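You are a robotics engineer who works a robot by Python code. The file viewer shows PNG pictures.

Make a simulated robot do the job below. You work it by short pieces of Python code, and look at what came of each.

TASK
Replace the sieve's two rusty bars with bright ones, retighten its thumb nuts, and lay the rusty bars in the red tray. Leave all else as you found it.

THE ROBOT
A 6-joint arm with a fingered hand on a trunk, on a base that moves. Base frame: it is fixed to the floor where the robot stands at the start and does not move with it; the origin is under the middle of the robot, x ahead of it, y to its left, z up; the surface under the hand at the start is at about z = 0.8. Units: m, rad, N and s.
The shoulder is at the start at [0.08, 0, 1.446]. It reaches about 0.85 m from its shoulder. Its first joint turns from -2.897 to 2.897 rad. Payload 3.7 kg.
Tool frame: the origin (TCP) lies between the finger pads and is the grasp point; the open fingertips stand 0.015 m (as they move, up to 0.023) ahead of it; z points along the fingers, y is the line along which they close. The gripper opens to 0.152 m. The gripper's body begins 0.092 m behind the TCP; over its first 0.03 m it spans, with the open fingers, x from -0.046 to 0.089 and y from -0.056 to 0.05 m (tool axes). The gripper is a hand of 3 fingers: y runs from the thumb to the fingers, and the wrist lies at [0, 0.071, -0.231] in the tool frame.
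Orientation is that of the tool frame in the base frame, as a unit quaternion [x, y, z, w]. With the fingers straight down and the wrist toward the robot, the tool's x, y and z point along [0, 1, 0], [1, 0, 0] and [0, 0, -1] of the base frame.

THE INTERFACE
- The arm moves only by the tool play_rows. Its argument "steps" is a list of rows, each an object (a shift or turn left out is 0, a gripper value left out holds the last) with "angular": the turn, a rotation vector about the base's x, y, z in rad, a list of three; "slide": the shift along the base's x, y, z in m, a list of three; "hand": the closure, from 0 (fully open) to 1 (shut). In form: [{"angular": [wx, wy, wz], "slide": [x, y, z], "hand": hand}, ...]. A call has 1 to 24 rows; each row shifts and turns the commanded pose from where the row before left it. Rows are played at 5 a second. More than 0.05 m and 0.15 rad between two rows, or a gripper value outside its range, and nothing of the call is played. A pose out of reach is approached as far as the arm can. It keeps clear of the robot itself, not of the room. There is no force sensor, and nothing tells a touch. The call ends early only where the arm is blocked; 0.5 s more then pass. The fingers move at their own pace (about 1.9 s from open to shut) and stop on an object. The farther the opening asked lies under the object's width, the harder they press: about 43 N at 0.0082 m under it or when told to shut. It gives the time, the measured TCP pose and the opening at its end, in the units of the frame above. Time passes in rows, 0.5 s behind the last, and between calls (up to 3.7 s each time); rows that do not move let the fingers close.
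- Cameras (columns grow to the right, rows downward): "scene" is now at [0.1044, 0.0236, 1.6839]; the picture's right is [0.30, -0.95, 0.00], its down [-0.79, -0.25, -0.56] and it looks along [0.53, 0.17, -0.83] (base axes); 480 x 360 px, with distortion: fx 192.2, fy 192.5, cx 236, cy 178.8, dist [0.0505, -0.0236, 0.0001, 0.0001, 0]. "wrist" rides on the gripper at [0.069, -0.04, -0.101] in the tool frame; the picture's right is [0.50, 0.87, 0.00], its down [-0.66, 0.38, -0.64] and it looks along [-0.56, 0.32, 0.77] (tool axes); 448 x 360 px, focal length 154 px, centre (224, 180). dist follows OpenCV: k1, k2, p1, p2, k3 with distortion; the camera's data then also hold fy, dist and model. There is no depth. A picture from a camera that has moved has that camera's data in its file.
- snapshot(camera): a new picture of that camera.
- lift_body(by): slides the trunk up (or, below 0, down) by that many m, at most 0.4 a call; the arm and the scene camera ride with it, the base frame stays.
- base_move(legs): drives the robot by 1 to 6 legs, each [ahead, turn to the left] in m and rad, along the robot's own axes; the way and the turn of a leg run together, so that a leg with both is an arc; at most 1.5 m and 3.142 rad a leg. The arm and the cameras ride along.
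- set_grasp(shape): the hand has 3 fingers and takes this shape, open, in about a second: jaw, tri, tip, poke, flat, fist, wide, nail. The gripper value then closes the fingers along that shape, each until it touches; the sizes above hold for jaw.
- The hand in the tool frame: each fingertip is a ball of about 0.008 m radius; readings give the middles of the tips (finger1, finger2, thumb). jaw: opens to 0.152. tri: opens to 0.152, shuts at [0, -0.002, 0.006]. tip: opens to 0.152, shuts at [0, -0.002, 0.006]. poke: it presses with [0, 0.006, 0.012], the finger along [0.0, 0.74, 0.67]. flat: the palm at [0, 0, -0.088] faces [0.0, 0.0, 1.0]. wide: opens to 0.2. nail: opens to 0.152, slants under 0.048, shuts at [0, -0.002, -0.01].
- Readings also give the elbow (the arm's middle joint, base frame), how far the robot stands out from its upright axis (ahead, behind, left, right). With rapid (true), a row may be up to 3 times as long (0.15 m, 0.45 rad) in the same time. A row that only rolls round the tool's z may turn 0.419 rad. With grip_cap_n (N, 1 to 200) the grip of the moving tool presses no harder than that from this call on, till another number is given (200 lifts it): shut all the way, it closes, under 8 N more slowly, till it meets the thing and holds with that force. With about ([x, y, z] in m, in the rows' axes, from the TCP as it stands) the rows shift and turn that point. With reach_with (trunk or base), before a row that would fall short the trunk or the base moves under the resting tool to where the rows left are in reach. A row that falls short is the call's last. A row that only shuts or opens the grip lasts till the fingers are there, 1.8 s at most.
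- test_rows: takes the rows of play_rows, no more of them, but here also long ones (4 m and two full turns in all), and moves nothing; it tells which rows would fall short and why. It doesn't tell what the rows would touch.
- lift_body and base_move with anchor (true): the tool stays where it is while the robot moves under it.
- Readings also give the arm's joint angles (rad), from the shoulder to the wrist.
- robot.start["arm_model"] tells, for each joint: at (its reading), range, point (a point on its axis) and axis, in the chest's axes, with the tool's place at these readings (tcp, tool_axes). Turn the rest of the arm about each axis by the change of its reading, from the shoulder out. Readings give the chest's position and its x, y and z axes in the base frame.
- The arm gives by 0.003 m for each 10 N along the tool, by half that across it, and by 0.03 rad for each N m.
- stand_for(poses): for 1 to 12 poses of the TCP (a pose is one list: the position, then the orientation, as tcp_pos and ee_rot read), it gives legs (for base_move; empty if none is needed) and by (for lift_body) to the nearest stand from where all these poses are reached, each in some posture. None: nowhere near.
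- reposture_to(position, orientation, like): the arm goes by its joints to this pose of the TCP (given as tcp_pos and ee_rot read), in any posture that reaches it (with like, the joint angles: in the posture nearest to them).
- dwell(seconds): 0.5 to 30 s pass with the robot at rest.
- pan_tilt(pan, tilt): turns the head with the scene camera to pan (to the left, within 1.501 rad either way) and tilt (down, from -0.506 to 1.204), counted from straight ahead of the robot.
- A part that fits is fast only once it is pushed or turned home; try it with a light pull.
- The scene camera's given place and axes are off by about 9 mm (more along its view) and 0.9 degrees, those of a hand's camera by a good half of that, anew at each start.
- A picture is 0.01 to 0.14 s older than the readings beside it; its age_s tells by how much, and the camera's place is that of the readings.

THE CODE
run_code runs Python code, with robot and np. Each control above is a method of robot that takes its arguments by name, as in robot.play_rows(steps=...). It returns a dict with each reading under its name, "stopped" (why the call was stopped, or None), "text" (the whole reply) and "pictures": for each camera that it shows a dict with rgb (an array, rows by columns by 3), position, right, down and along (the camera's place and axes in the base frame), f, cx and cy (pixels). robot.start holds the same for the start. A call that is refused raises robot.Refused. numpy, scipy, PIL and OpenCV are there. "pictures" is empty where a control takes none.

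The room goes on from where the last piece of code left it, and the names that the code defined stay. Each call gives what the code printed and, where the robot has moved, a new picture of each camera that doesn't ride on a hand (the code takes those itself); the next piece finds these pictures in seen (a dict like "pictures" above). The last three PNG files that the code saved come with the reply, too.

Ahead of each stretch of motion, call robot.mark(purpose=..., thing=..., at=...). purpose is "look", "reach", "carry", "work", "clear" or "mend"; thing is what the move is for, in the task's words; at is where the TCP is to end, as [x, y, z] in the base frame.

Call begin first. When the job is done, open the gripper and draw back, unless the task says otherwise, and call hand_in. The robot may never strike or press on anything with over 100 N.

Request:
begin()

```text
The code runs in /workdir/runs/start0.
time: 0.0
tcp_pos: [0.5297, -0.0951, 0.923]
ee_rot: [0.707, 0.707, 0.0, 0.001]
gripper_width: 0.1518
shape: jaw
fingertips: [[0.0728, 0.0424, 0.0063], [-0.0733, 0.0412, 0.0057], [-0.0001, -0.0841, 0.0068]]
joint angles: [0.182, 0.864, 0.0, 0.459, -0.129, -2.011, -0.194]
elbow: [0.3602, -0.0505, 1.2539]
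trunk travel left (down, up): [-0.807, 0.033]
robot x, y, heading: [-0.0023, 0.0038, 0.005]
stands out: [0.655, 0.268, 0.304, 0.304]
chest position: [0.0002, -0.0002, 1.4458]
chest axes: [[1.0, 0.0, 0.0], [0.0, 1.0, 0.0], [0.0, 0.0, 1.0]]
head pan, tilt: [0.307, 0.979]
at 0 s; pictures: scene
```

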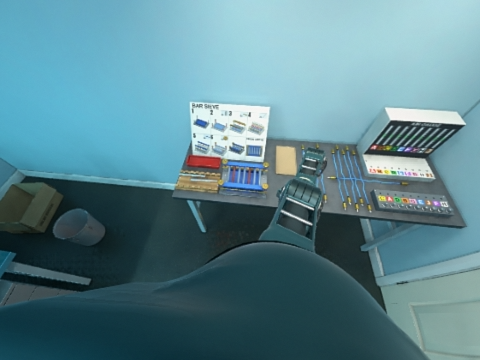

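```python
import numpy as np, cv2
from PIL import Image
print(robot.start.keys())
for k,v in robot.start.items():
    if k not in('pictures',): print(k, v)
p=robot.start['pictures']['scene']
print({k:v for k,v in p.items() if k!='rgb'})
def save(p,name,box=None,s=3):
    im=p['rgb'] if isinstance(p,dict) else p
    if box: im=im[box[1]:box[3],box[0]:box[2]]
    im=cv2.resize(np.ascontiguousarray(im),None,fx=s,fy=s,interpolation=cv2.INTER_CUBIC)
    Image.fromarray(im).save(name)
save(p,'a.png',(165,90,305,210),8)
r=robot.snapshot(camera='wrist')
w=r['pictures']['wrist']
print({k:v for k,v in w.items() if k!='rgb'})
save(w,'b.png',None,2)
```

```text
dict_keys(['stopped', 'text', 'time', 'tcp_pos', 'ee_rot', 'gripper_width', 'shape', 'fingertips', 'joint angles', 'elbow', 'trunk travel left (down, up)', 'robot x, y, heading', 'stands out', 'chest position', 'chest axes', 'head pan, tilt', 'pictures', 'arm_model'])
stopped None
text time: 0.0
tcp_pos: [0.5297, -0.0951, 0.923]
ee_rot: [0.707, 0.707, 0.0, 0.001]
gripper_width: 0.1518
shape: jaw
fingertips: [[0.0728, 0.0424, 0.0063], [-0.0733, 0.0412, 0.0057], [-0.0001, -0.0841, 0.0068]]
joint angles: [0.182, 0.864, 0.0, 0.459, -0.129, -2.011, -0.194]
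elbow: [0.3602, -0.0505, 1.2539]
trunk travel left (down, up): [-0.807, 0.033]
robot x, y, heading: [-0.0023, 0.0038, 0.005]
stands out: [0.655, 0.268, 0.304, 0.304]
chest position: [0.0002, -0.0002, 1.4458]
chest axes: [[1.0, 0.0, 0.0], [0.0, 1.0, 0.0], [0.0, 0.0, 1.0]]
head pan, tilt: [0.307, 0.979]
time 0.0
tcp_pos [0.5297, -0.0951, 0.923]
ee_rot [0.707, 0.707, 0.0, 0.001]
gripper_width 0.1518
shape jaw
fingertips [[0.0728, 0.0424, 0.0063], [-0.0733, 0.0412, 0.0057], [-0.0001, -0.0841, 0.0068]]
joint angles [0.182, 0.864, 0.0, 0.459, -0.129, -2.011, -0.194]
elbow [0.3602, -0.0505, 1.2539]
trunk travel left (down, up) [-0.807, 0.033]
robot x, y, heading [-0.0023, 0.0038, 0.005]
stands out [0.655, 0.268, 0.304, 0.304]
chest position [0.0002, -0.0002, 1.4458]
chest axes [[1.0, 0.0, 0.0], [0.0, 1.0, 0.0], [0.0, 0.0, 1.0]]
head pan, tilt [0.307, 0.979]
arm_model {'at': [0.18117, 0.86429, 0.0, 0.45885, -0.12828, -2.0101, -0.19426], 'range': [[-2.86234, 2.86234], [-1.15192, 2.16421], [0.0, 0.0], [0.03491, 2.56563], [-2.86234, 2.86234], [-2.00713, 0.95993], [-3.00197, 3.00197]], 'point': [[0.0799, 0.0, 0.0983], [0.0799, 0.0, 0.0001], [0.1566, -0.014, -0.0664], [0.3577, -0.0508, -0.1948], [0.4291, -0.0639, -0.2493], [0.5988, -0.095, -0.2929], [0.5538, -0.095, -0.3466]], 'axis': [[0.0, 0.0, -1.0], [-0.1801, -0.9836, 0.0], [0.0, 0.0, 0.0], [-0.1801, -0.9836, 0.0], [0.9537, -0.1746, -0.245], [-0.1478, -0.9812, 0.1241], [-0.6428, -0.0001, -0.7661]], 'slides': [False, False, False, False, False, False, False], 'tcp': [0.5281, -0.095, -0.5235], 'tool_axes': [[-0.0001, 1.0, 0.0], [1.0, 0.0001, 0.0], [0.0, 0.0, -1.0]]}
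{'position': array([0.1044, 0.0236, 1.6839]), 'right': array([ 0.3028, -0.9531,  0.    ]), 'down': array([-0.791 , -0.2513, -0.5578]), 'along': array([ 0.5316,  0.1689, -0.83  ]), 'f': 192.2, 'cx': 236.0, 'cy': 178.8, 'fy': 192.5, 'dist': array([ 0.0505, -0.0236,  0.0001,  0.0001,  0.    ]), 'model': 'radial', 'age_s': 0.041}
{'position': array([ 0.4881, -0.0243,  1.0236]), 'right': array([ 8.664e-01,  4.992e-01, -1.000e-04]), 'down': array([ 0.3822, -0.6632,  0.6435]), 'along': array([ 0.3212, -0.5576, -0.7654]), 'f': 153.9, 'cx': 224.0, 'cy': 180.0, 'age_s': 0.043}
at 0 s; pictures: a.png, b.png
```

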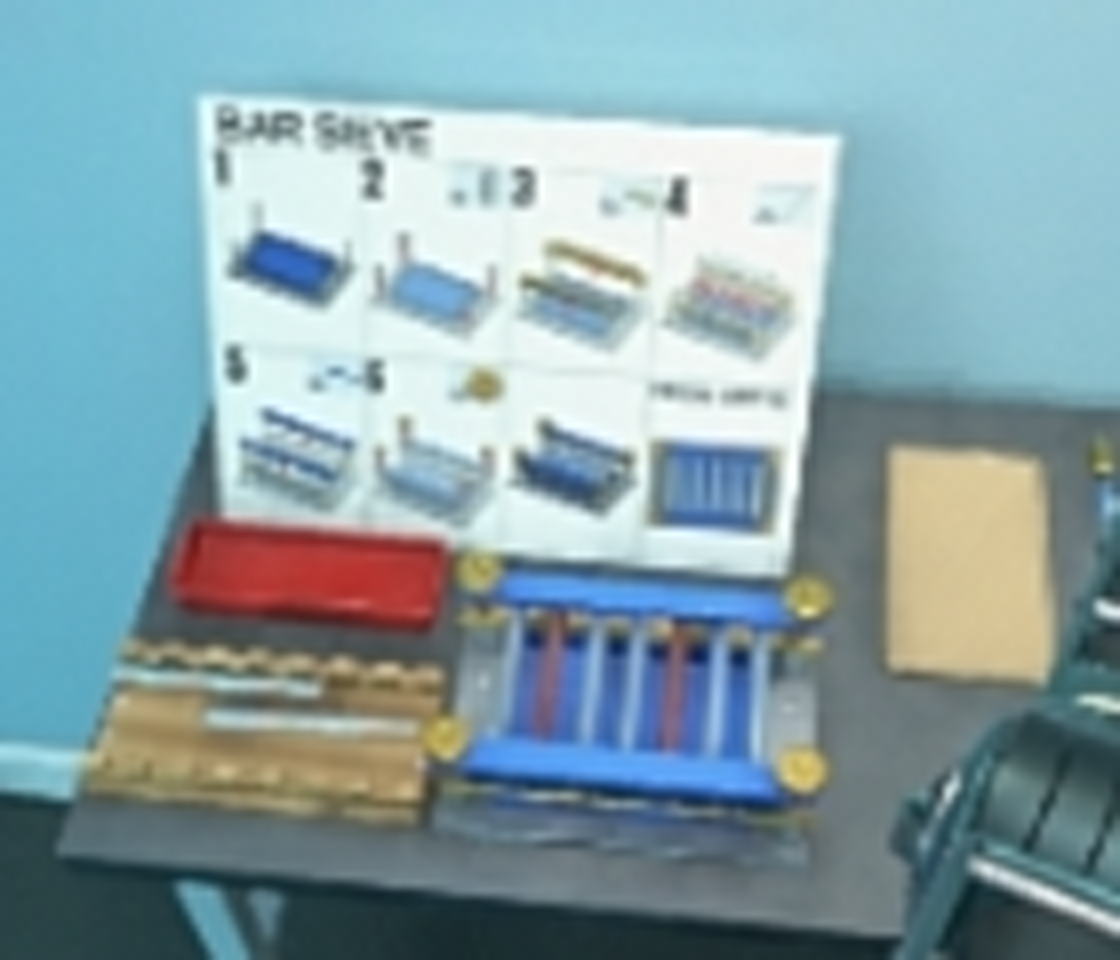

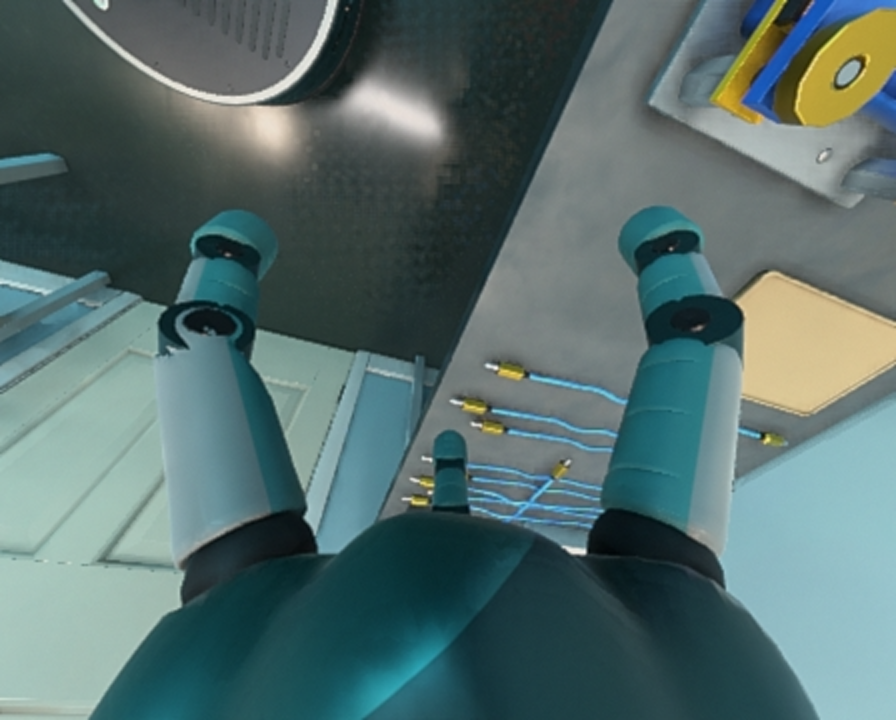

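```python
from scipy.spatial.transform import Rotation as Rot
def K(p): return np.array([[p['f'],0,p['cx']],[0,p.get('fy',p['f']),p['cy']],[0,0,1.]])
def Rc(p): return np.stack([p['right'],p['down'],p['along']],1).astype(float)
def ray(p,u,v):
    d=np.array(p.get('dist',np.zeros(5)),float)
    xy=cv2.undistortPoints(np.array([[[u,v]]],float),K(p),d)[0,0]
    r=Rc(p)@np.array([xy[0],xy[1],1]); return r/np.linalg.norm(r)
def onz(p,u,v,z):
    r=ray(p,u,v); o=np.array(p['position']); return o+r*(z-o[2])/r[2]
def proj(p,X):
    X=np.atleast_2d(np.array(X,float)); Y=(X-p['position'])@Rc(p)
    d=np.array(p.get('dist',np.zeros(5)),float)
    return cv2.projectPoints(Y,np.zeros(3),np.zeros(3),K(p),d)[0][:,0]
def top(p,z,xr,yr,res=0.0005):
    xs=np.arange(xr[1],xr[0],-res); ys=np.arange(yr[1],yr[0],-res)
    Y,X=np.meshgrid(ys,xs)
    P=np.stack([X.ravel(),Y.ravel(),np.full(X.size,z)],1)
    C=(P-p['position'])@Rc(p)
    x=C[:,0]/C[:,2]; y=C[:,1]/C[:,2]
    d=np.array(p.get('dist',np.zeros(5)),float); r2=x*x+y*y
    k=1+d[0]*r2+d[1]*r2*r2
    u=(x*k*p['f']+p['cx']); v=(y*k*p.get('fy',p['f'])+p['cy'])
    u[C[:,2]<=0]=-10
    return cv2.remap(np.ascontiguousarray(p['rgb']),u.reshape(X.shape).astype(np.float32),v.reshape(X.shape).astype(np.float32),cv2.INTER_CUBIC)
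def grid(im,xr,yr,res,step=0.05):
    im=im.copy()
    for x in np.arange(np.ceil(xr[0]/step)*step,xr[1],step):
        r=int(round((xr[1]-x)/res)); cv2.line(im,(0,r),(12,r),(255,255,0),1); cv2.putText(im,'%.2f'%x,(14,r+4),0,0.4,(255,255,0),1)
        for y in np.arange(np.ceil(yr[0]/step)*step,yr[1],step):
            c=int(round((yr[1]-y)/res)); cv2.drawMarker(im,(c,r),(255,0,255),cv2.MARKER_CROSS,7,1)
    for y in np.arange(np.ceil(yr[0]/step)*step,yr[1],step):
        c=int(round((yr[1]-y)/res)); cv2.line(im,(c,0),(c,12),(255,255,0),1); cv2.putText(im,'%.2f'%y,(c-14,24),0,0.4,(255,255,0),1)
    return im
p0=p
xr=(0.3,0.9); yr=(-0.3,0.6)
Image.fromarray(grid(top(p,0.8,xr,yr,0.0008),xr,yr,0.0008)).save('a.png')
save(p,'b.png',None,2)
for n,(u,v) in dict(a=(172,197),b=(465,226),c=(191,139),sl=(219,194),sr=(266,198)).items(): print(n,onz(p,u,v,0.8))
w0=w
for n,(u,v) in dict(corner=(325,52),c2=(426,103),nut=(424,36)).items(): print(n,onz(w,u,v,0.8),ray(w,u,v))
```

```text
a [0.46196269 0.48525193 0.8       ]
b [ 0.74157468 -0.89333511  0.8       ]
c [0.87538527 0.57081075 0.8       ]
sl [0.55182751 0.25955415 0.8       ]
sr [0.60350186 0.0189847  0.8       ]
corner [0.58641842 0.0309866  0.8       ] [ 0.39258308  0.22075808 -0.89282943]
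c2 [0.74864228 0.06399672 0.8       ] [ 0.73494156  0.24906872 -0.63073423]
nut [0.66622854 0.09205385 0.8       ] [ 0.57712105  0.37697642 -0.72444466]
at 0 s; pictures: a.png, b.png
```

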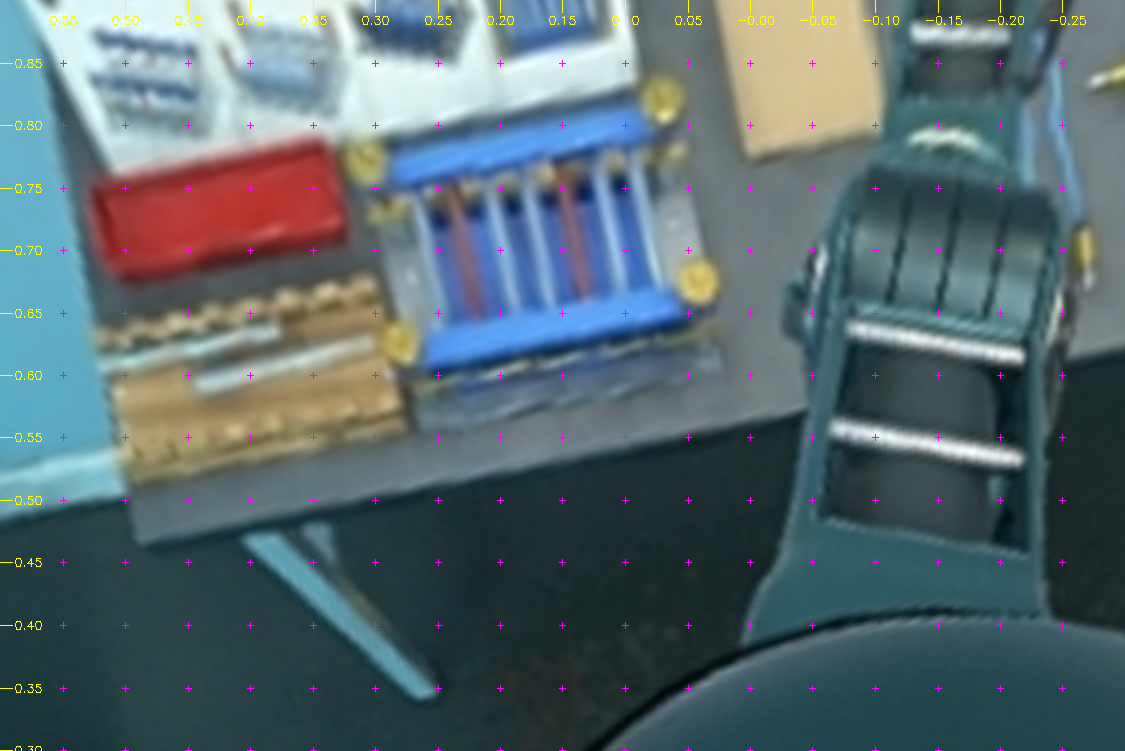

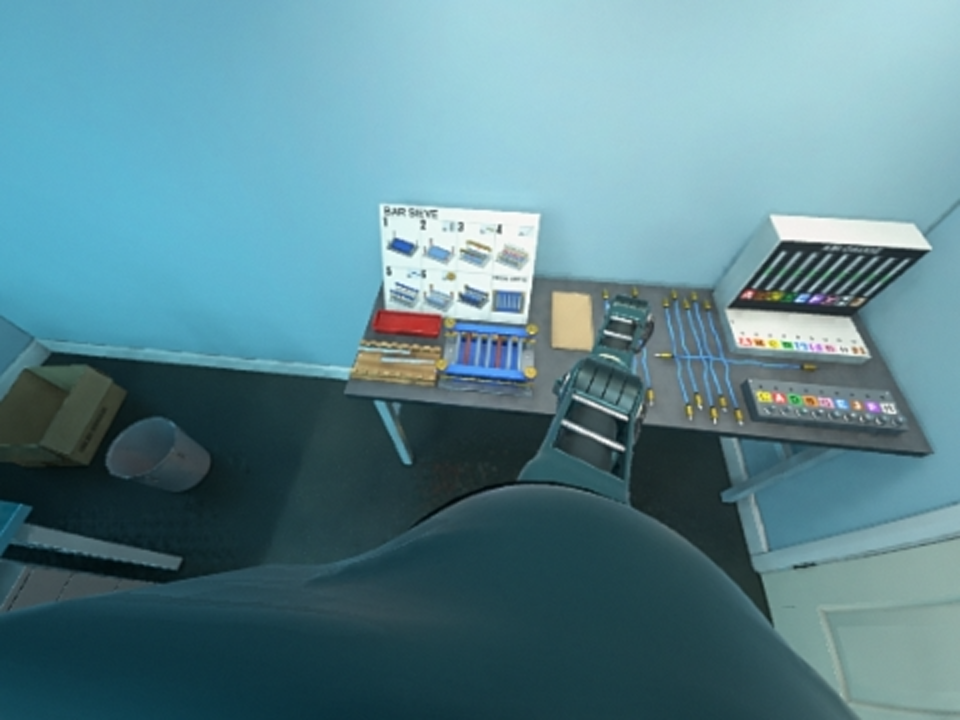

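```python
save(w,'a.png',(310,0,448,120),8)
AM=robot.start['arm_model']
q0=np.array(AM['at']); PT=np.array(AM['point']); AX=np.array(AM['axis']); RG=np.array(AM['range'])
T0=np.array(AM['tcp']); R0=np.array(AM['tool_axes']).T
print(R0)
def rotm(a,t):
    x,y,z=a; c=np.cos(t); s=np.sin(t); C=1-c
    return np.array([[c+x*x*C,x*y*C-z*s,x*z*C+y*s],[y*x*C+z*s,c+y*y*C,y*z*C-x*s],[z*x*C-y*s,z*y*C+x*s,c+z*z*C]])
IDX=[0,1,3,4,5,6]
for i in IDX: AX[i]/=np.linalg.norm(AX[i])
def fk(q,full=False):
    R=np.eye(3); t=np.zeros(3); pts=[];axs=[]
    for i in IDX:
        pts.append(R@PT[i]+t); axs.append(R@AX[i])
        Ri=rotm(AX[i],q[i]-q0[i]); ti=PT[i]-Ri@PT[i]
        t=R@ti+t; R=R@Ri
    if full: return R@T0+t,R@R0,np.array(pts),np.array(axs)
    return R@T0+t,R@R0
def ik(P,R,q,n=60,lim=True):
    q=np.array(q,float)
    for _ in range(n):
        t,Rr,pts,axs=fk(q,True)
        e=np.r_[P-t,0.3*Rot.from_matrix(R@Rr.T).as_rotvec()]
        if np.linalg.norm(e)<1e-4: break
        J=np.r_[np.cross(axs,t-pts).T,0.3*axs.T]
        dq=J.T@np.linalg.solve(J@J.T+1e-4*np.eye(6),e)
        m=np.abs(dq).max()
        if m>0.3: dq*=0.3/m
        q[IDX]+=dq
        if lim: q=np.clip(q,RG[:,0],RG[:,1])
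    return q,np.linalg.norm(e)
def Rdown(yaw):
    # yaw = direction of tool y in base
    y=np.array([np.cos(yaw),np.sin(yaw),0]); z=np.array([0,0,-1.]); return np.stack([np.cross(y,z),y,z],1)
print(Rdown(0))
def yawrange(P,qs=None):
    q,e=ik(P,Rdown(np.pi),[0,0.5,0,1.0,0,-0.7,2.9] if qs is None else qs,200)
    return q,e
for d in (0.35,0.45,0.55,0.65):
  for h in (-0.57,-0.45,-0.35,-0.25):
    out=[]
    for yaw in np.radians(np.arange(0,360,30)):
        best=None
        for s in ([0,0.5,0,1.0,0,-0.7,2.5],[0,0.5,0,1.0,0,-0.7,-2.5],[0,0.5,0,1.0,0,-1.5,0],[0,0.5,0,1.0,0.5,-1.2,1.5],[0,0.5,0,1.0,-0.5,-1.2,-1.5]):
            q,e=ik(np.array([d,0,h]),Rdown(yaw),s,60)
            if e<1e-3: best=q;break
        out.append('#' if best is not None else '.')
    print(d,h,''.join(out))
```

```text
[[-1.e-04  1.e+00  0.e+00]
 [ 1.e+00  1.e-04  0.e+00]
 [ 0.e+00  0.e+00 -1.e+00]]
[[-0.  1.  0.]
 [ 1.  0.  0.]
 [ 0.  0. -1.]]
0.35 -0.57 ...###.###..
0.35 -0.45 ....##.##...
0.35 -0.35 ............
0.35 -0.25 ............
0.45 -0.57 ..####.####.
0.45 -0.45 ....##.##...
0.45 -0.35 .....#.#....
0.45 -0.25 ............
0.55 -0.57 ...###.###..
0.55 -0.45 ...###.###..
0.55 -0.35 ....##.##...
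0.55 -0.25 .....#.#....
0.65 -0.57 ............
0.65 -0.45 ....##.##...
0.65 -0.35 ...###.###..
0.65 -0.25 ...###.###..
at 0 s; pictures: a.png
```

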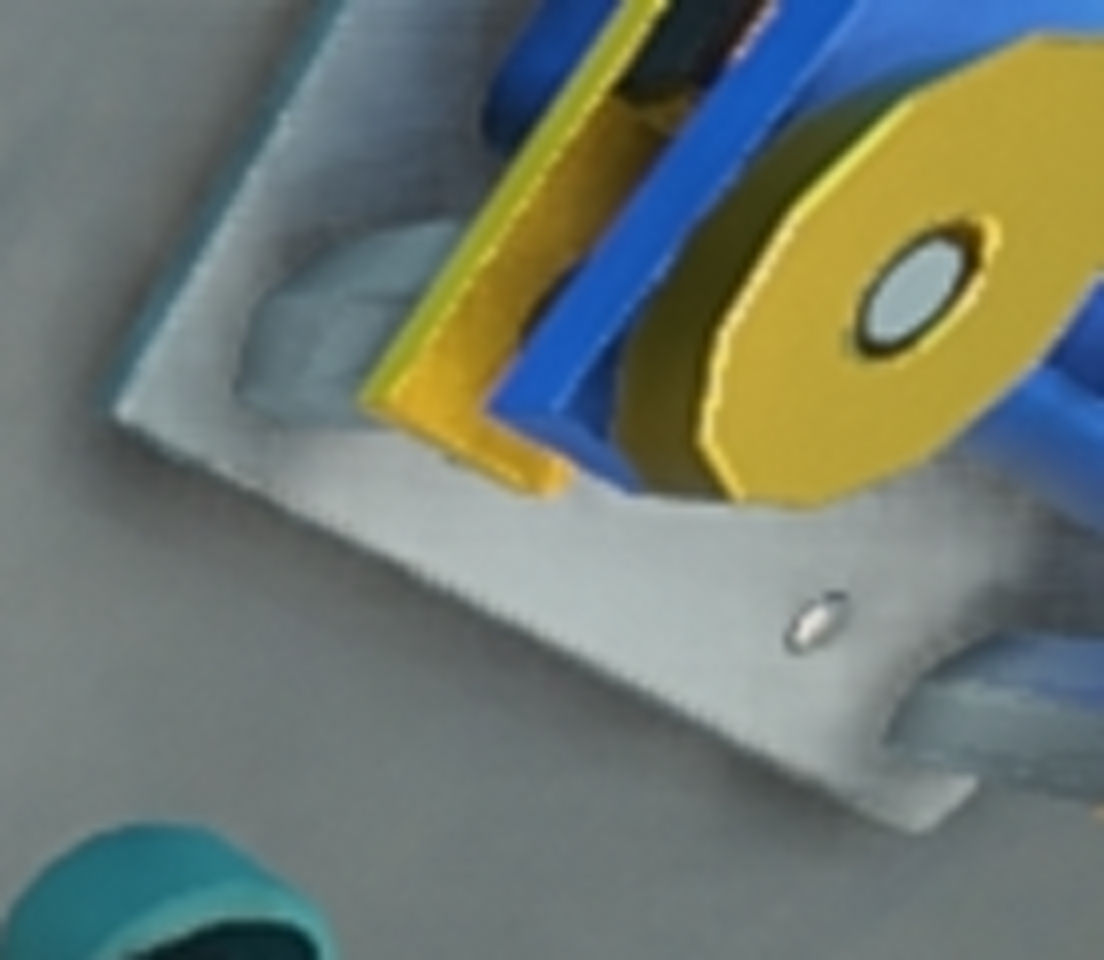

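```python
def sweep(P,start=120,sgn=1):
    # feasibility by continuation from yaw=start
    q,e=ik(np.array(P),Rdown(np.radians(start)),[0,0.5,0,1.0,0,-0.9,-2.0*np.sign(start)],100)
    if e>1e-3: q,e=ik(np.array(P),Rdown(np.radians(start)),[0,0.5,0,1.0,0,-0.9,2.0*np.sign(start)],100)
    if e>1e-3: return None
    res=[]
    for d in(-1,1):
        qq=q.copy(); y=start
        while abs(y)<400:
            q2,e=ik(np.array(P),Rdown(np.radians(y+5*d)),qq,30)
            if e>1e-3: break
            qq=q2;y+=5*d
        res.append(y)
    return res,q.round(2)
for h in (-0.61,-0.58,-0.55):
  for d in (0.3,0.35,0.38,0.41,0.44,0.47,0.50,0.53,0.56,0.6):
    print(h,d,sweep([d,0,h]))
```

```text
-0.61 0.3 ([65, 175], array([-0.32, -0.3 ,  0.  ,  1.84, -0.69, -1.42, -1.71]))
-0.61 0.35 ([60, 175], array([-0.26, -0.16,  0.  ,  1.72, -0.68, -1.39, -1.77]))
-0.61 0.38 ([55, 175], array([-0.23, -0.07,  0.  ,  1.64, -0.68, -1.38, -1.8 ]))
-0.61 0.41 ([50, 175], array([-0.2 ,  0.01,  0.  ,  1.54, -0.67, -1.36, -1.81]))
-0.61 0.44 ([35, 175], array([-0.19,  0.1 ,  0.  ,  1.43, -0.67, -1.33, -1.81]))
-0.61 0.47 ([-175, 175], array([-0.17,  0.2 ,  0.  ,  1.31, -0.68, -1.3 , -1.8 ]))
-0.61 0.5 ([45, 175], array([-0.16,  0.3 ,  0.  ,  1.17, -0.68, -1.25, -1.79]))
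-0.61 0.53 ([75, 175], array([-0.15,  0.41,  0.  ,  0.99, -0.7 , -1.2 , -1.75]))
-0.61 0.56 ([100, 175], array([-0.14,  0.55,  0.  ,  0.75, -0.73, -1.11, -1.68]))
-0.61 0.6 None
-0.58 0.3 ([75, 175], array([-0.32, -0.31,  0.  ,  1.96, -0.68, -1.5 , -1.78]))
-0.58 0.35 ([70, 175], array([-0.26, -0.16,  0.  ,  1.84, -0.67, -1.48, -1.85]))
-0.58 0.38 ([70, 175], array([-0.23, -0.08,  0.  ,  1.76, -0.67, -1.47, -1.87]))
-0.58 0.41 ([65, 170], array([-0.2 ,  0.01,  0.  ,  1.67, -0.66, -1.45, -1.88]))
-0.58 0.44 ([60, 170], array([-0.19,  0.09,  0.  ,  1.56, -0.66, -1.42, -1.89]))
-0.58 0.47 ([45, 170], array([-0.17,  0.18,  0.  ,  1.44, -0.66, -1.39, -1.88]))
-0.58 0.5 ([-170, 170], array([-0.16,  0.28,  0.  ,  1.31, -0.66, -1.35, -1.87]))
-0.58 0.53 ([55, 170], array([-0.15,  0.38,  0.  ,  1.15, -0.67, -1.3 , -1.84]))
-0.58 0.56 ([80, 170], array([-0.14,  0.5 ,  0.  ,  0.96, -0.68, -1.23, -1.8 ]))
-0.58 0.6 ([115, 175], array([-0.13,  0.72,  0.  ,  0.53, -0.74, -1.07, -1.66]))
-0.55 0.3 ([85, 175], array([-0.32, -0.3 ,  0.  ,  2.07, -0.68, -1.59, -1.85]))
-0.55 0.35 ([80, 170], array([-0.26, -0.16,  0.  ,  1.95, -0.67, -1.57, -1.92]))
-0.55 0.38 ([80, 170], array([-0.23, -0.08,  0.  ,  1.87, -0.66, -1.56, -1.94]))
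-0.55 0.41 ([75, 170], array([-0.2 ,  0.01,  0.  ,  1.78, -0.66, -1.54, -1.95]))
-0.55 0.44 ([70, 170], array([-0.19,  0.09,  0.  ,  1.67, -0.65, -1.51, -1.96]))
-0.55 0.47 ([65, 170], array([-0.17,  0.18,  0.  ,  1.56, -0.65, -1.48, -1.95]))
-0.55 0.5 ([55, 170], array([-0.16,  0.27,  0.  ,  1.43, -0.65, -1.44, -1.94]))
-0.55 0.53 ([20, 170], array([-0.15,  0.37,  0.  ,  1.28, -0.65, -1.4 , -1.92]))
-0.55 0.56 ([65, 170], array([-0.14,  0.47,  0.  ,  1.11, -0.66, -1.34, -1.88]))
-0.55 0.6 ([100, 170], array([-0.13,  0.65,  0.  ,  0.8 , -0.68, -1.22, -1.8 ]))
at 0 s; pictures: none, as the robot has not moved
```

```python
def tri(obs):
    A=np.zeros((3,3));b=np.zeros(3)
    for p,u,v in obs:
        r=ray(p,u,v);M=np.eye(3)-np.outer(r,r);A+=M;b+=M@np.array(p['position'])
    X=np.linalg.solve(A,b)
    return X,[ (proj(p,X)[0]-(u,v)).round(1) for p,u,v in obs]
print(tri([(p0,165+803/8-.5,90+770/8-.5),(w0,310+915/8-.5,292/8-.5)]))
print(tri([(p0,165+808/8-.5,90+862/8-.5),(w0,310+118/8-.5,412/8-.5)]))
for n,(u,v) in dict(nr=(803,770),nl=(446,735),fr=(807,597),fl=(480,570)).items():
    print(n,onz(p0,165+u/8-.5,90+v/8-.5,0.88))
for n,(u,v) in dict(cardTL=(198,95),cardTR=(845,135),cardBR=(785,575),cardBL=(222,520)).items():
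    print(n,onz(p0,165+u/8-.5,90+v/8-.5,0.8),ray(p0,165+u/8-.5,90+v/8-.5))
```

```text
(array([0.60045777, 0.04147268, 0.89760423]), [array([-1. ,  1.8]), array([ 9.2, 12.7])])
(array([0.56506012, 0.01959128, 0.86132669]), [array([0.3, 1.4]), array([9.3, 0.2])])
nr [0.62309555 0.03951352 0.88      ]
nl [0.58073357 0.25745481 0.88      ]
fr [0.75568136 0.06706305 0.88      ]
fl [0.71179407 0.28143926 0.88      ]
cardTL [1.22965214 0.74874309 0.8       ] [ 0.70146223  0.45204134 -0.55100759]
cardTR [1.35571858 0.15840859 0.8       ] [ 0.81363439  0.08765546 -0.57473089]
cardBR [0.83570696 0.09136833 0.8       ] [ 0.63635673  0.05896953 -0.76913764]
cardBL [0.75868428 0.5084521  0.8       ] [ 0.54439663  0.40342074 -0.73544817]
at 0 s; pictures: none, as the robot has not moved
```

```python
S={'r':robot.start}
def pose(r=None):
    r=r or S['r']; return np.array(r['tcp_pos']),Rot.from_quat(r['ee_rot']).as_matrix()
S['P'],S['R']=pose()
def yawof(R): return np.degrees(np.arctan2(R[1,1],R[0,1]))
def rep(r):
    S['r']=r
    P,R=pose(r)
    print('t',r['time'],'P',P,'yaw %.1f'%yawof(R),'z',R[:,2].round(3),'w',r['gripper_width'],'stopped',r['stopped'],'q',r['joint angles'],'chest',r['chest position'])
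def mkrows(poses,P=None,R=None):
    P=S['P'] if P is None else P; R=S['R'] if R is None else R
    rows=[]
    for ps in poses:
        P2,R2=np.array(ps[0],float),ps[1]
        row={'slide':(P2-P).tolist(),'angular':Rot.from_matrix(R2@R.T).as_rotvec().tolist()}
        if len(ps)>2 and ps[2] is not None: row['hand']=float(ps[2])
        rows.append(row);P,R=P2,R2
    return rows
def play(poses,**kw):
    for i in range(0,len(poses),24):
        ch=poses[i:i+24]
        r=robot.play_rows(steps=mkrows(ch),**kw)
        S['P'],S['R']=np.array(ch[-1][0],float),ch[-1][1]
        rep(r)
        if r['stopped']:
            print(r['text']); return r
    return r
def chestT(r=None):
    r=r or S['r']; return np.array(r['chest position']),np.array(r['chest axes']).T
Pg=np.array([0.55,0.13,1.0]); Rg=Rdown(np.radians(100))
c,Rch=chestT()
qg,e=ik(Rch.T@(Pg-c),Rch.T@Rg,[0,0.5,0,1.0,0,-0.9,-1.7],100);print(qg,e)
qs=np.array(S['r']['joint angles'])
path=[]
for s in np.linspace(0,1,15)[1:]:
    t,R=fk(qs+(qg-qs)*s); path.append((Rch@t+c,Rch@R)); print(path[-1][0].round(3),yawof(R).round(0),R[:,2].round(2))
rows=mkrows(path)
print([ (np.linalg.norm(r['slide']).round(3),np.linalg.norm(r['angular']).round(3)) for r in rows])
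print(robot.test_rows(steps=rows)['text'])
```

```text
[-0.41166267  0.66125191  0.          1.16601945 -0.7267086  -1.91827141
 -1.55910943] 2.2235569891785917e-06
[ 0.54  -0.079  0.925] 7.0 [ 0.03  0.01 -1.  ]
[ 0.55  -0.062  0.928] 15.0 [ 0.05  0.03 -1.  ]
[ 0.558 -0.044  0.932] 22.0 [ 0.07  0.05 -1.  ]
[ 0.565 -0.026  0.936] 30.0 [ 0.08  0.07 -0.99]
[ 0.57  -0.008  0.941] 37.0 [ 0.09  0.08 -0.99]
[0.573 0.01  0.946] 44.0 [ 0.08  0.09 -0.99]
[0.575 0.028 0.952] 52.0 [ 0.08  0.1  -0.99]
[0.575 0.045 0.958] 59.0 [ 0.07  0.1  -0.99]
[0.573 0.061 0.964] 66.0 [ 0.06  0.1  -0.99]
[0.571 0.077 0.97 ] 73.0 [ 0.05  0.09 -0.99]
[0.567 0.092 0.977] 80.0 [ 0.03  0.08 -1.  ]
[0.562 0.106 0.984] 87.0 [ 0.02  0.06 -1.  ]
[0.556 0.118 0.992] 94.0 [ 0.01  0.03 -1.  ]
[0.55 0.13 1.  ] 100.0 [ 0.  0. -1.]
[(np.float64(0.019), np.float64(0.132)), (np.float64(0.02), np.float64(0.133)), (np.float64(0.02), np.float64(0.132)), (np.float64(0.02), np.float64(0.131)), (np.float64(0.019), np.float64(0.13)), (np.float64(0.019), np.float64(0.129)), (np.float64(0.019), np.float64(0.128)), (np.float64(0.018), np.float64(0.127)), (np.float64(0.018), np.float64(0.125)), (np.float64(0.017), np.float64(0.124)), (np.float64(0.017), np.float64(0.122)), (np.float64(0.016), np.float64(0.12)), (np.float64(0.016), np.float64(0.119)), (np.float64(0.016), np.float64(0.117))]
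every row is in reach
fingertips at the last pose, as now bent (base frame): [[0.469, 0.159, 0.994], [0.613, 0.184, 0.994], [0.563, 0.047, 0.994]]
at 0 s; pictures: scene
```

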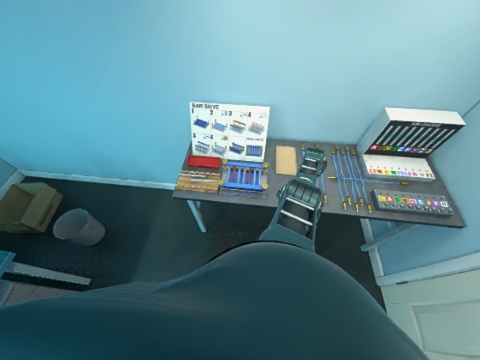

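```python
robot.mark(purpose='reach',thing='thumb nuts of the sieve',at=Pg.tolist())
r=play(path)
def snap(cam='wrist'):
    return robot.snapshot(camera=cam)['pictures'][cam]
def rot180(im): return np.ascontiguousarray(im[::-1,::-1])
w1=snap()
save(w1,'a.png',None,3)
```

```text
t 3.5 P [0.5488 0.1297 0.9998] yaw 100.0 z [-0.006 -0.005 -1.   ] w 0.1518 stopped None q [-0.414, 0.661, 0.0, 1.164, -0.731, -1.922, -1.56] chest [0.0004, -0.0004, 1.4458]
at 4 s; pictures: scene, a.png
```

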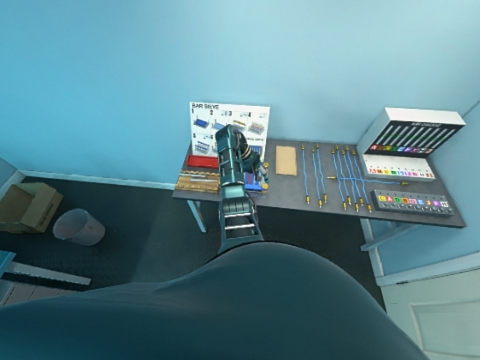

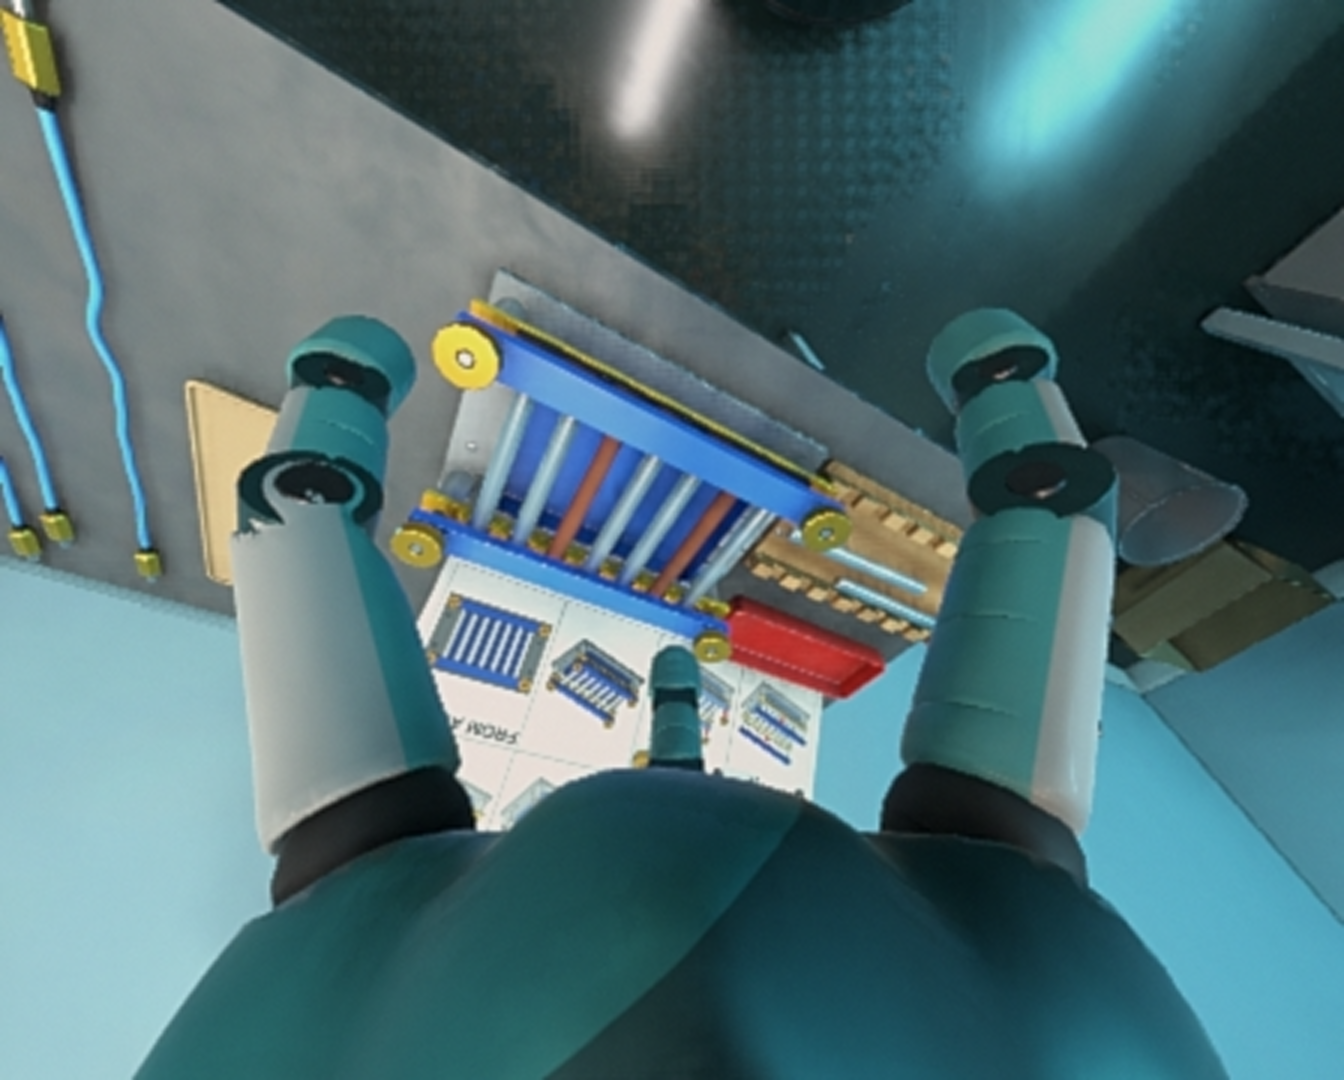

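```python
def view(p,target,fov_w,size=(1200,900),up=(0,0,1)):
    # virtual pinhole looking from the camera centre at target; fov_w = width in m at the target
    o=np.array(p['position']); a=np.array(target)-o; D=np.linalg.norm(a); a/=D
    rgt=np.cross(a,up); rgt/=np.linalg.norm(rgt); dn=np.cross(a,rgt)
    f=size[0]*D/fov_w
    q={'position':o,'right':rgt,'down':dn,'along':a,'f':f,'cx':size[0]/2,'cy':size[1]/2}
    U,V=np.meshgrid(np.arange(size[0]),np.arange(size[1]))
    d3=((U-q['cx'])/f)[...,None]*rgt+((V-q['cy'])/f)[...,None]*dn+a
    C=d3.reshape(-1,3)@Rc(p)
    x=C[:,0]/C[:,2]; y=C[:,1]/C[:,2]
    d=np.array(p.get('dist',np.zeros(5)),float); r2=x*x+y*y
    k=1+d[0]*r2+d[1]*r2*r2
    u=(x*k*p['f']+p['cx']); v=(y*k*p.get('fy',p['f'])+p['cy']); u[C[:,2]<=0]=-10
    q['rgb']=cv2.remap(np.ascontiguousarray(p['rgb']),u.reshape(U.shape).astype(np.float32),v.reshape(U.shape).astype(np.float32),cv2.INTER_LANCZOS4)
    return q
def sv(q,name): Image.fromarray(q['rgb'] if isinstance(q,dict) else q).save(name)
v1=view(w1,[0.65,0.16,0.86],0.36); sv(v1,'a.png')
v1b=view(w1,[0.63,0.40,0.81],0.36); sv(v1b,'b.png')
v1c=view(w1,[0.83,0.25,0.87],0.45); sv(v1c,'c.png')
```

```text
at 4 s; pictures: a.png, b.png, c.png
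```

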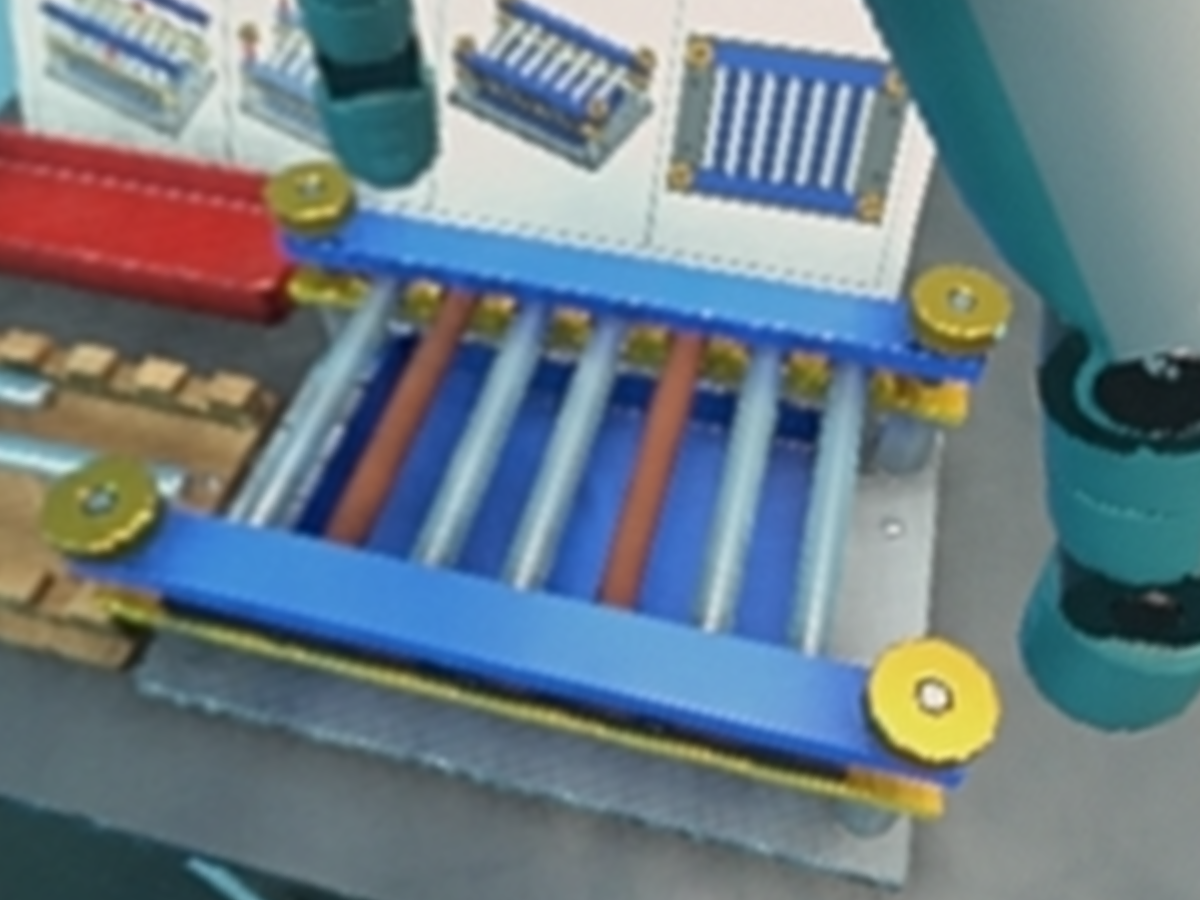

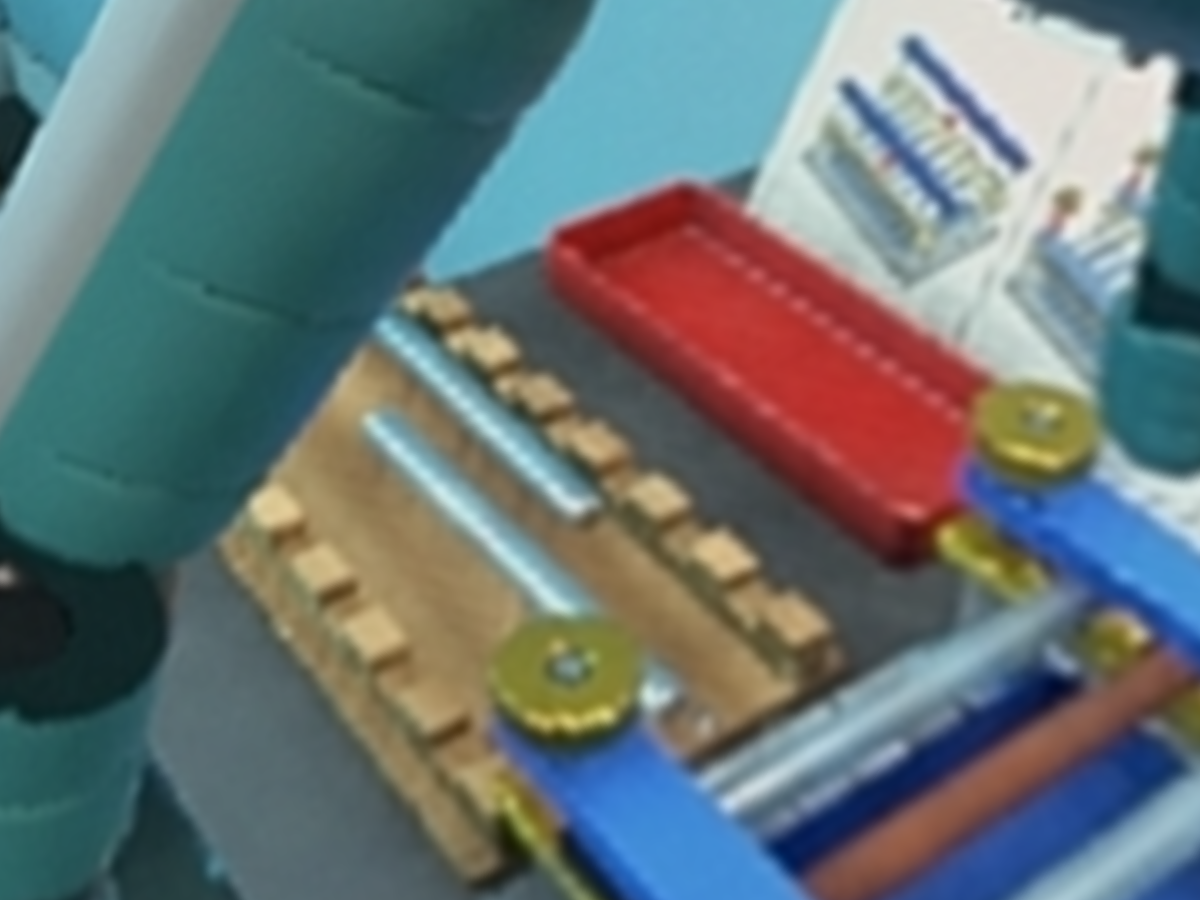

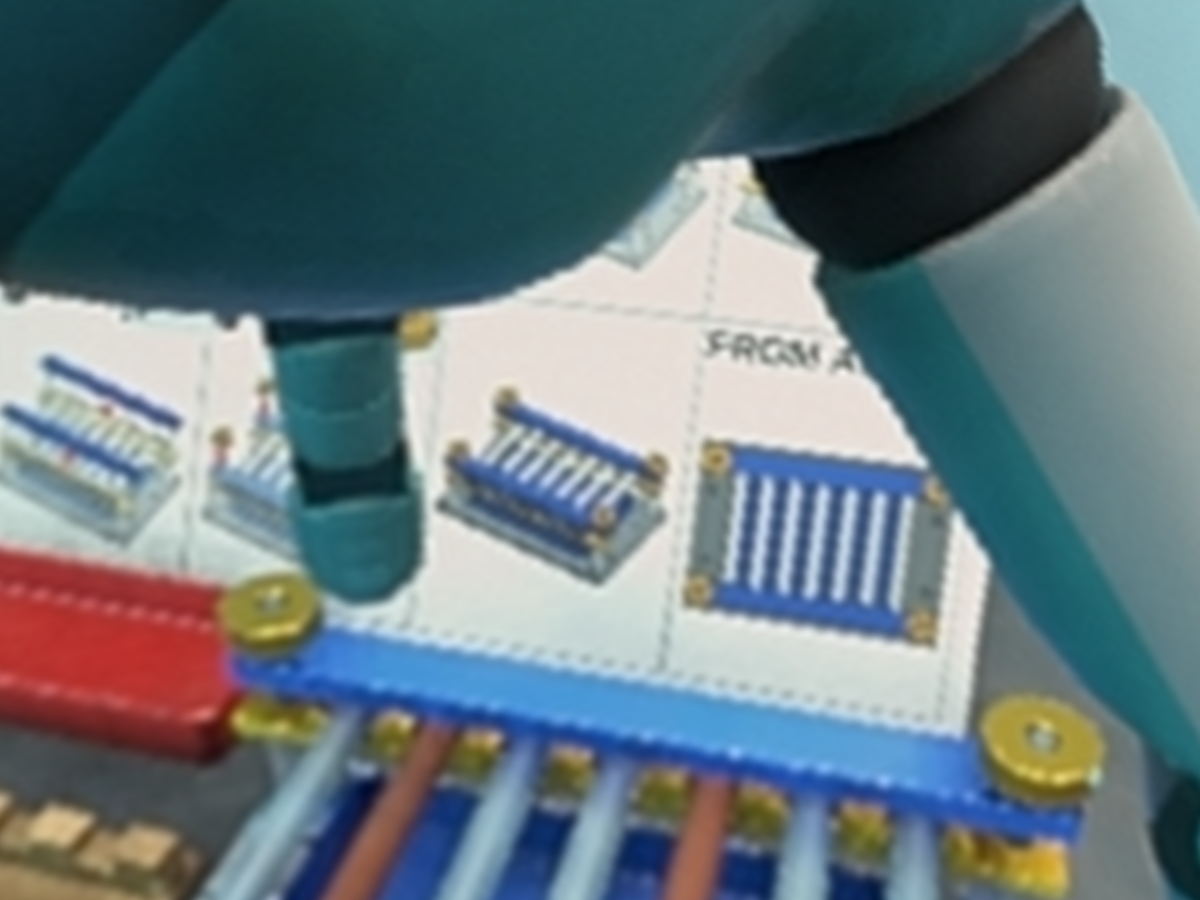

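```python
TA=0.2
def toT(X):
    X=np.array(X,float); c,s=np.cos(TA),np.sin(TA); return np.array([X[0]*c+X[1]*s,-X[0]*s+X[1]*c,X[2]])
def frT(X):
    c,s=np.cos(TA),np.sin(TA); return np.array([X[0]*c-X[1]*s,X[0]*s+X[1]*c,X[2]])
np.set_printoptions(precision=4,suppress=True)
X,e=tri([(v1,934,697),(w0,310+915/8-.5,292/8-.5)]);print(X,e,toT(X))
X,e=tri([(v1,902,886),(w0,310+118/8-.5,412/8-.5)]);print(X,e,toT(X))
X,e=tri([(v1,891,527),(w0,310+817/8-.5,622/8-.5)]);print(X,e,toT(X))
for z in (0.87,0.88,0.89):
  for n,(u,v) in dict(nr=(934,697),nl=(100,500),fr=(961,299),fl=(310,187)).items():
    print(z,n,toT(onz(v1,u,v,z)))
save(w1,'a.png',(135,80,205,150),14)
save(w1,'b.png',(120,140,200,200),14)
```

```text
[0.6069 0.0523 0.8761] [array([-3.1,  3.5]), array([0.7, 1.4])] [ 0.6052 -0.0693  0.8761]
[0.5919 0.034  0.7875] [array([-2.6,  4.1]), array([0.7, 1. ])] [ 0.5868 -0.0842  0.7875]
[0.7104 0.0722 0.7893] [array([-3.4,  3.6]), array([0.6, 1.3])] [ 0.7106 -0.0703  0.7893]
0.87 nr [ 0.6092 -0.0713  0.87  ]
0.87 nl [0.6103 0.1557 0.87  ]
0.87 fr [ 0.7499 -0.0723  0.87  ]
0.87 fl [0.7496 0.1556 0.87  ]
0.88 nr [ 0.6043 -0.069   0.88  ]
0.88 nl [0.6053 0.1482 0.88  ]
0.88 fr [ 0.7388 -0.0699  0.88  ]
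0.88 fl [0.7385 0.1481 0.88  ]
0.89 nr [ 0.5993 -0.0666  0.89  ]
0.89 nl [0.6003 0.1408 0.89  ]
0.89 fr [ 0.7277 -0.0675  0.89  ]
0.89 fl [0.7275 0.1406 0.89  ]
at 4 s; pictures: a.png, b.png
```

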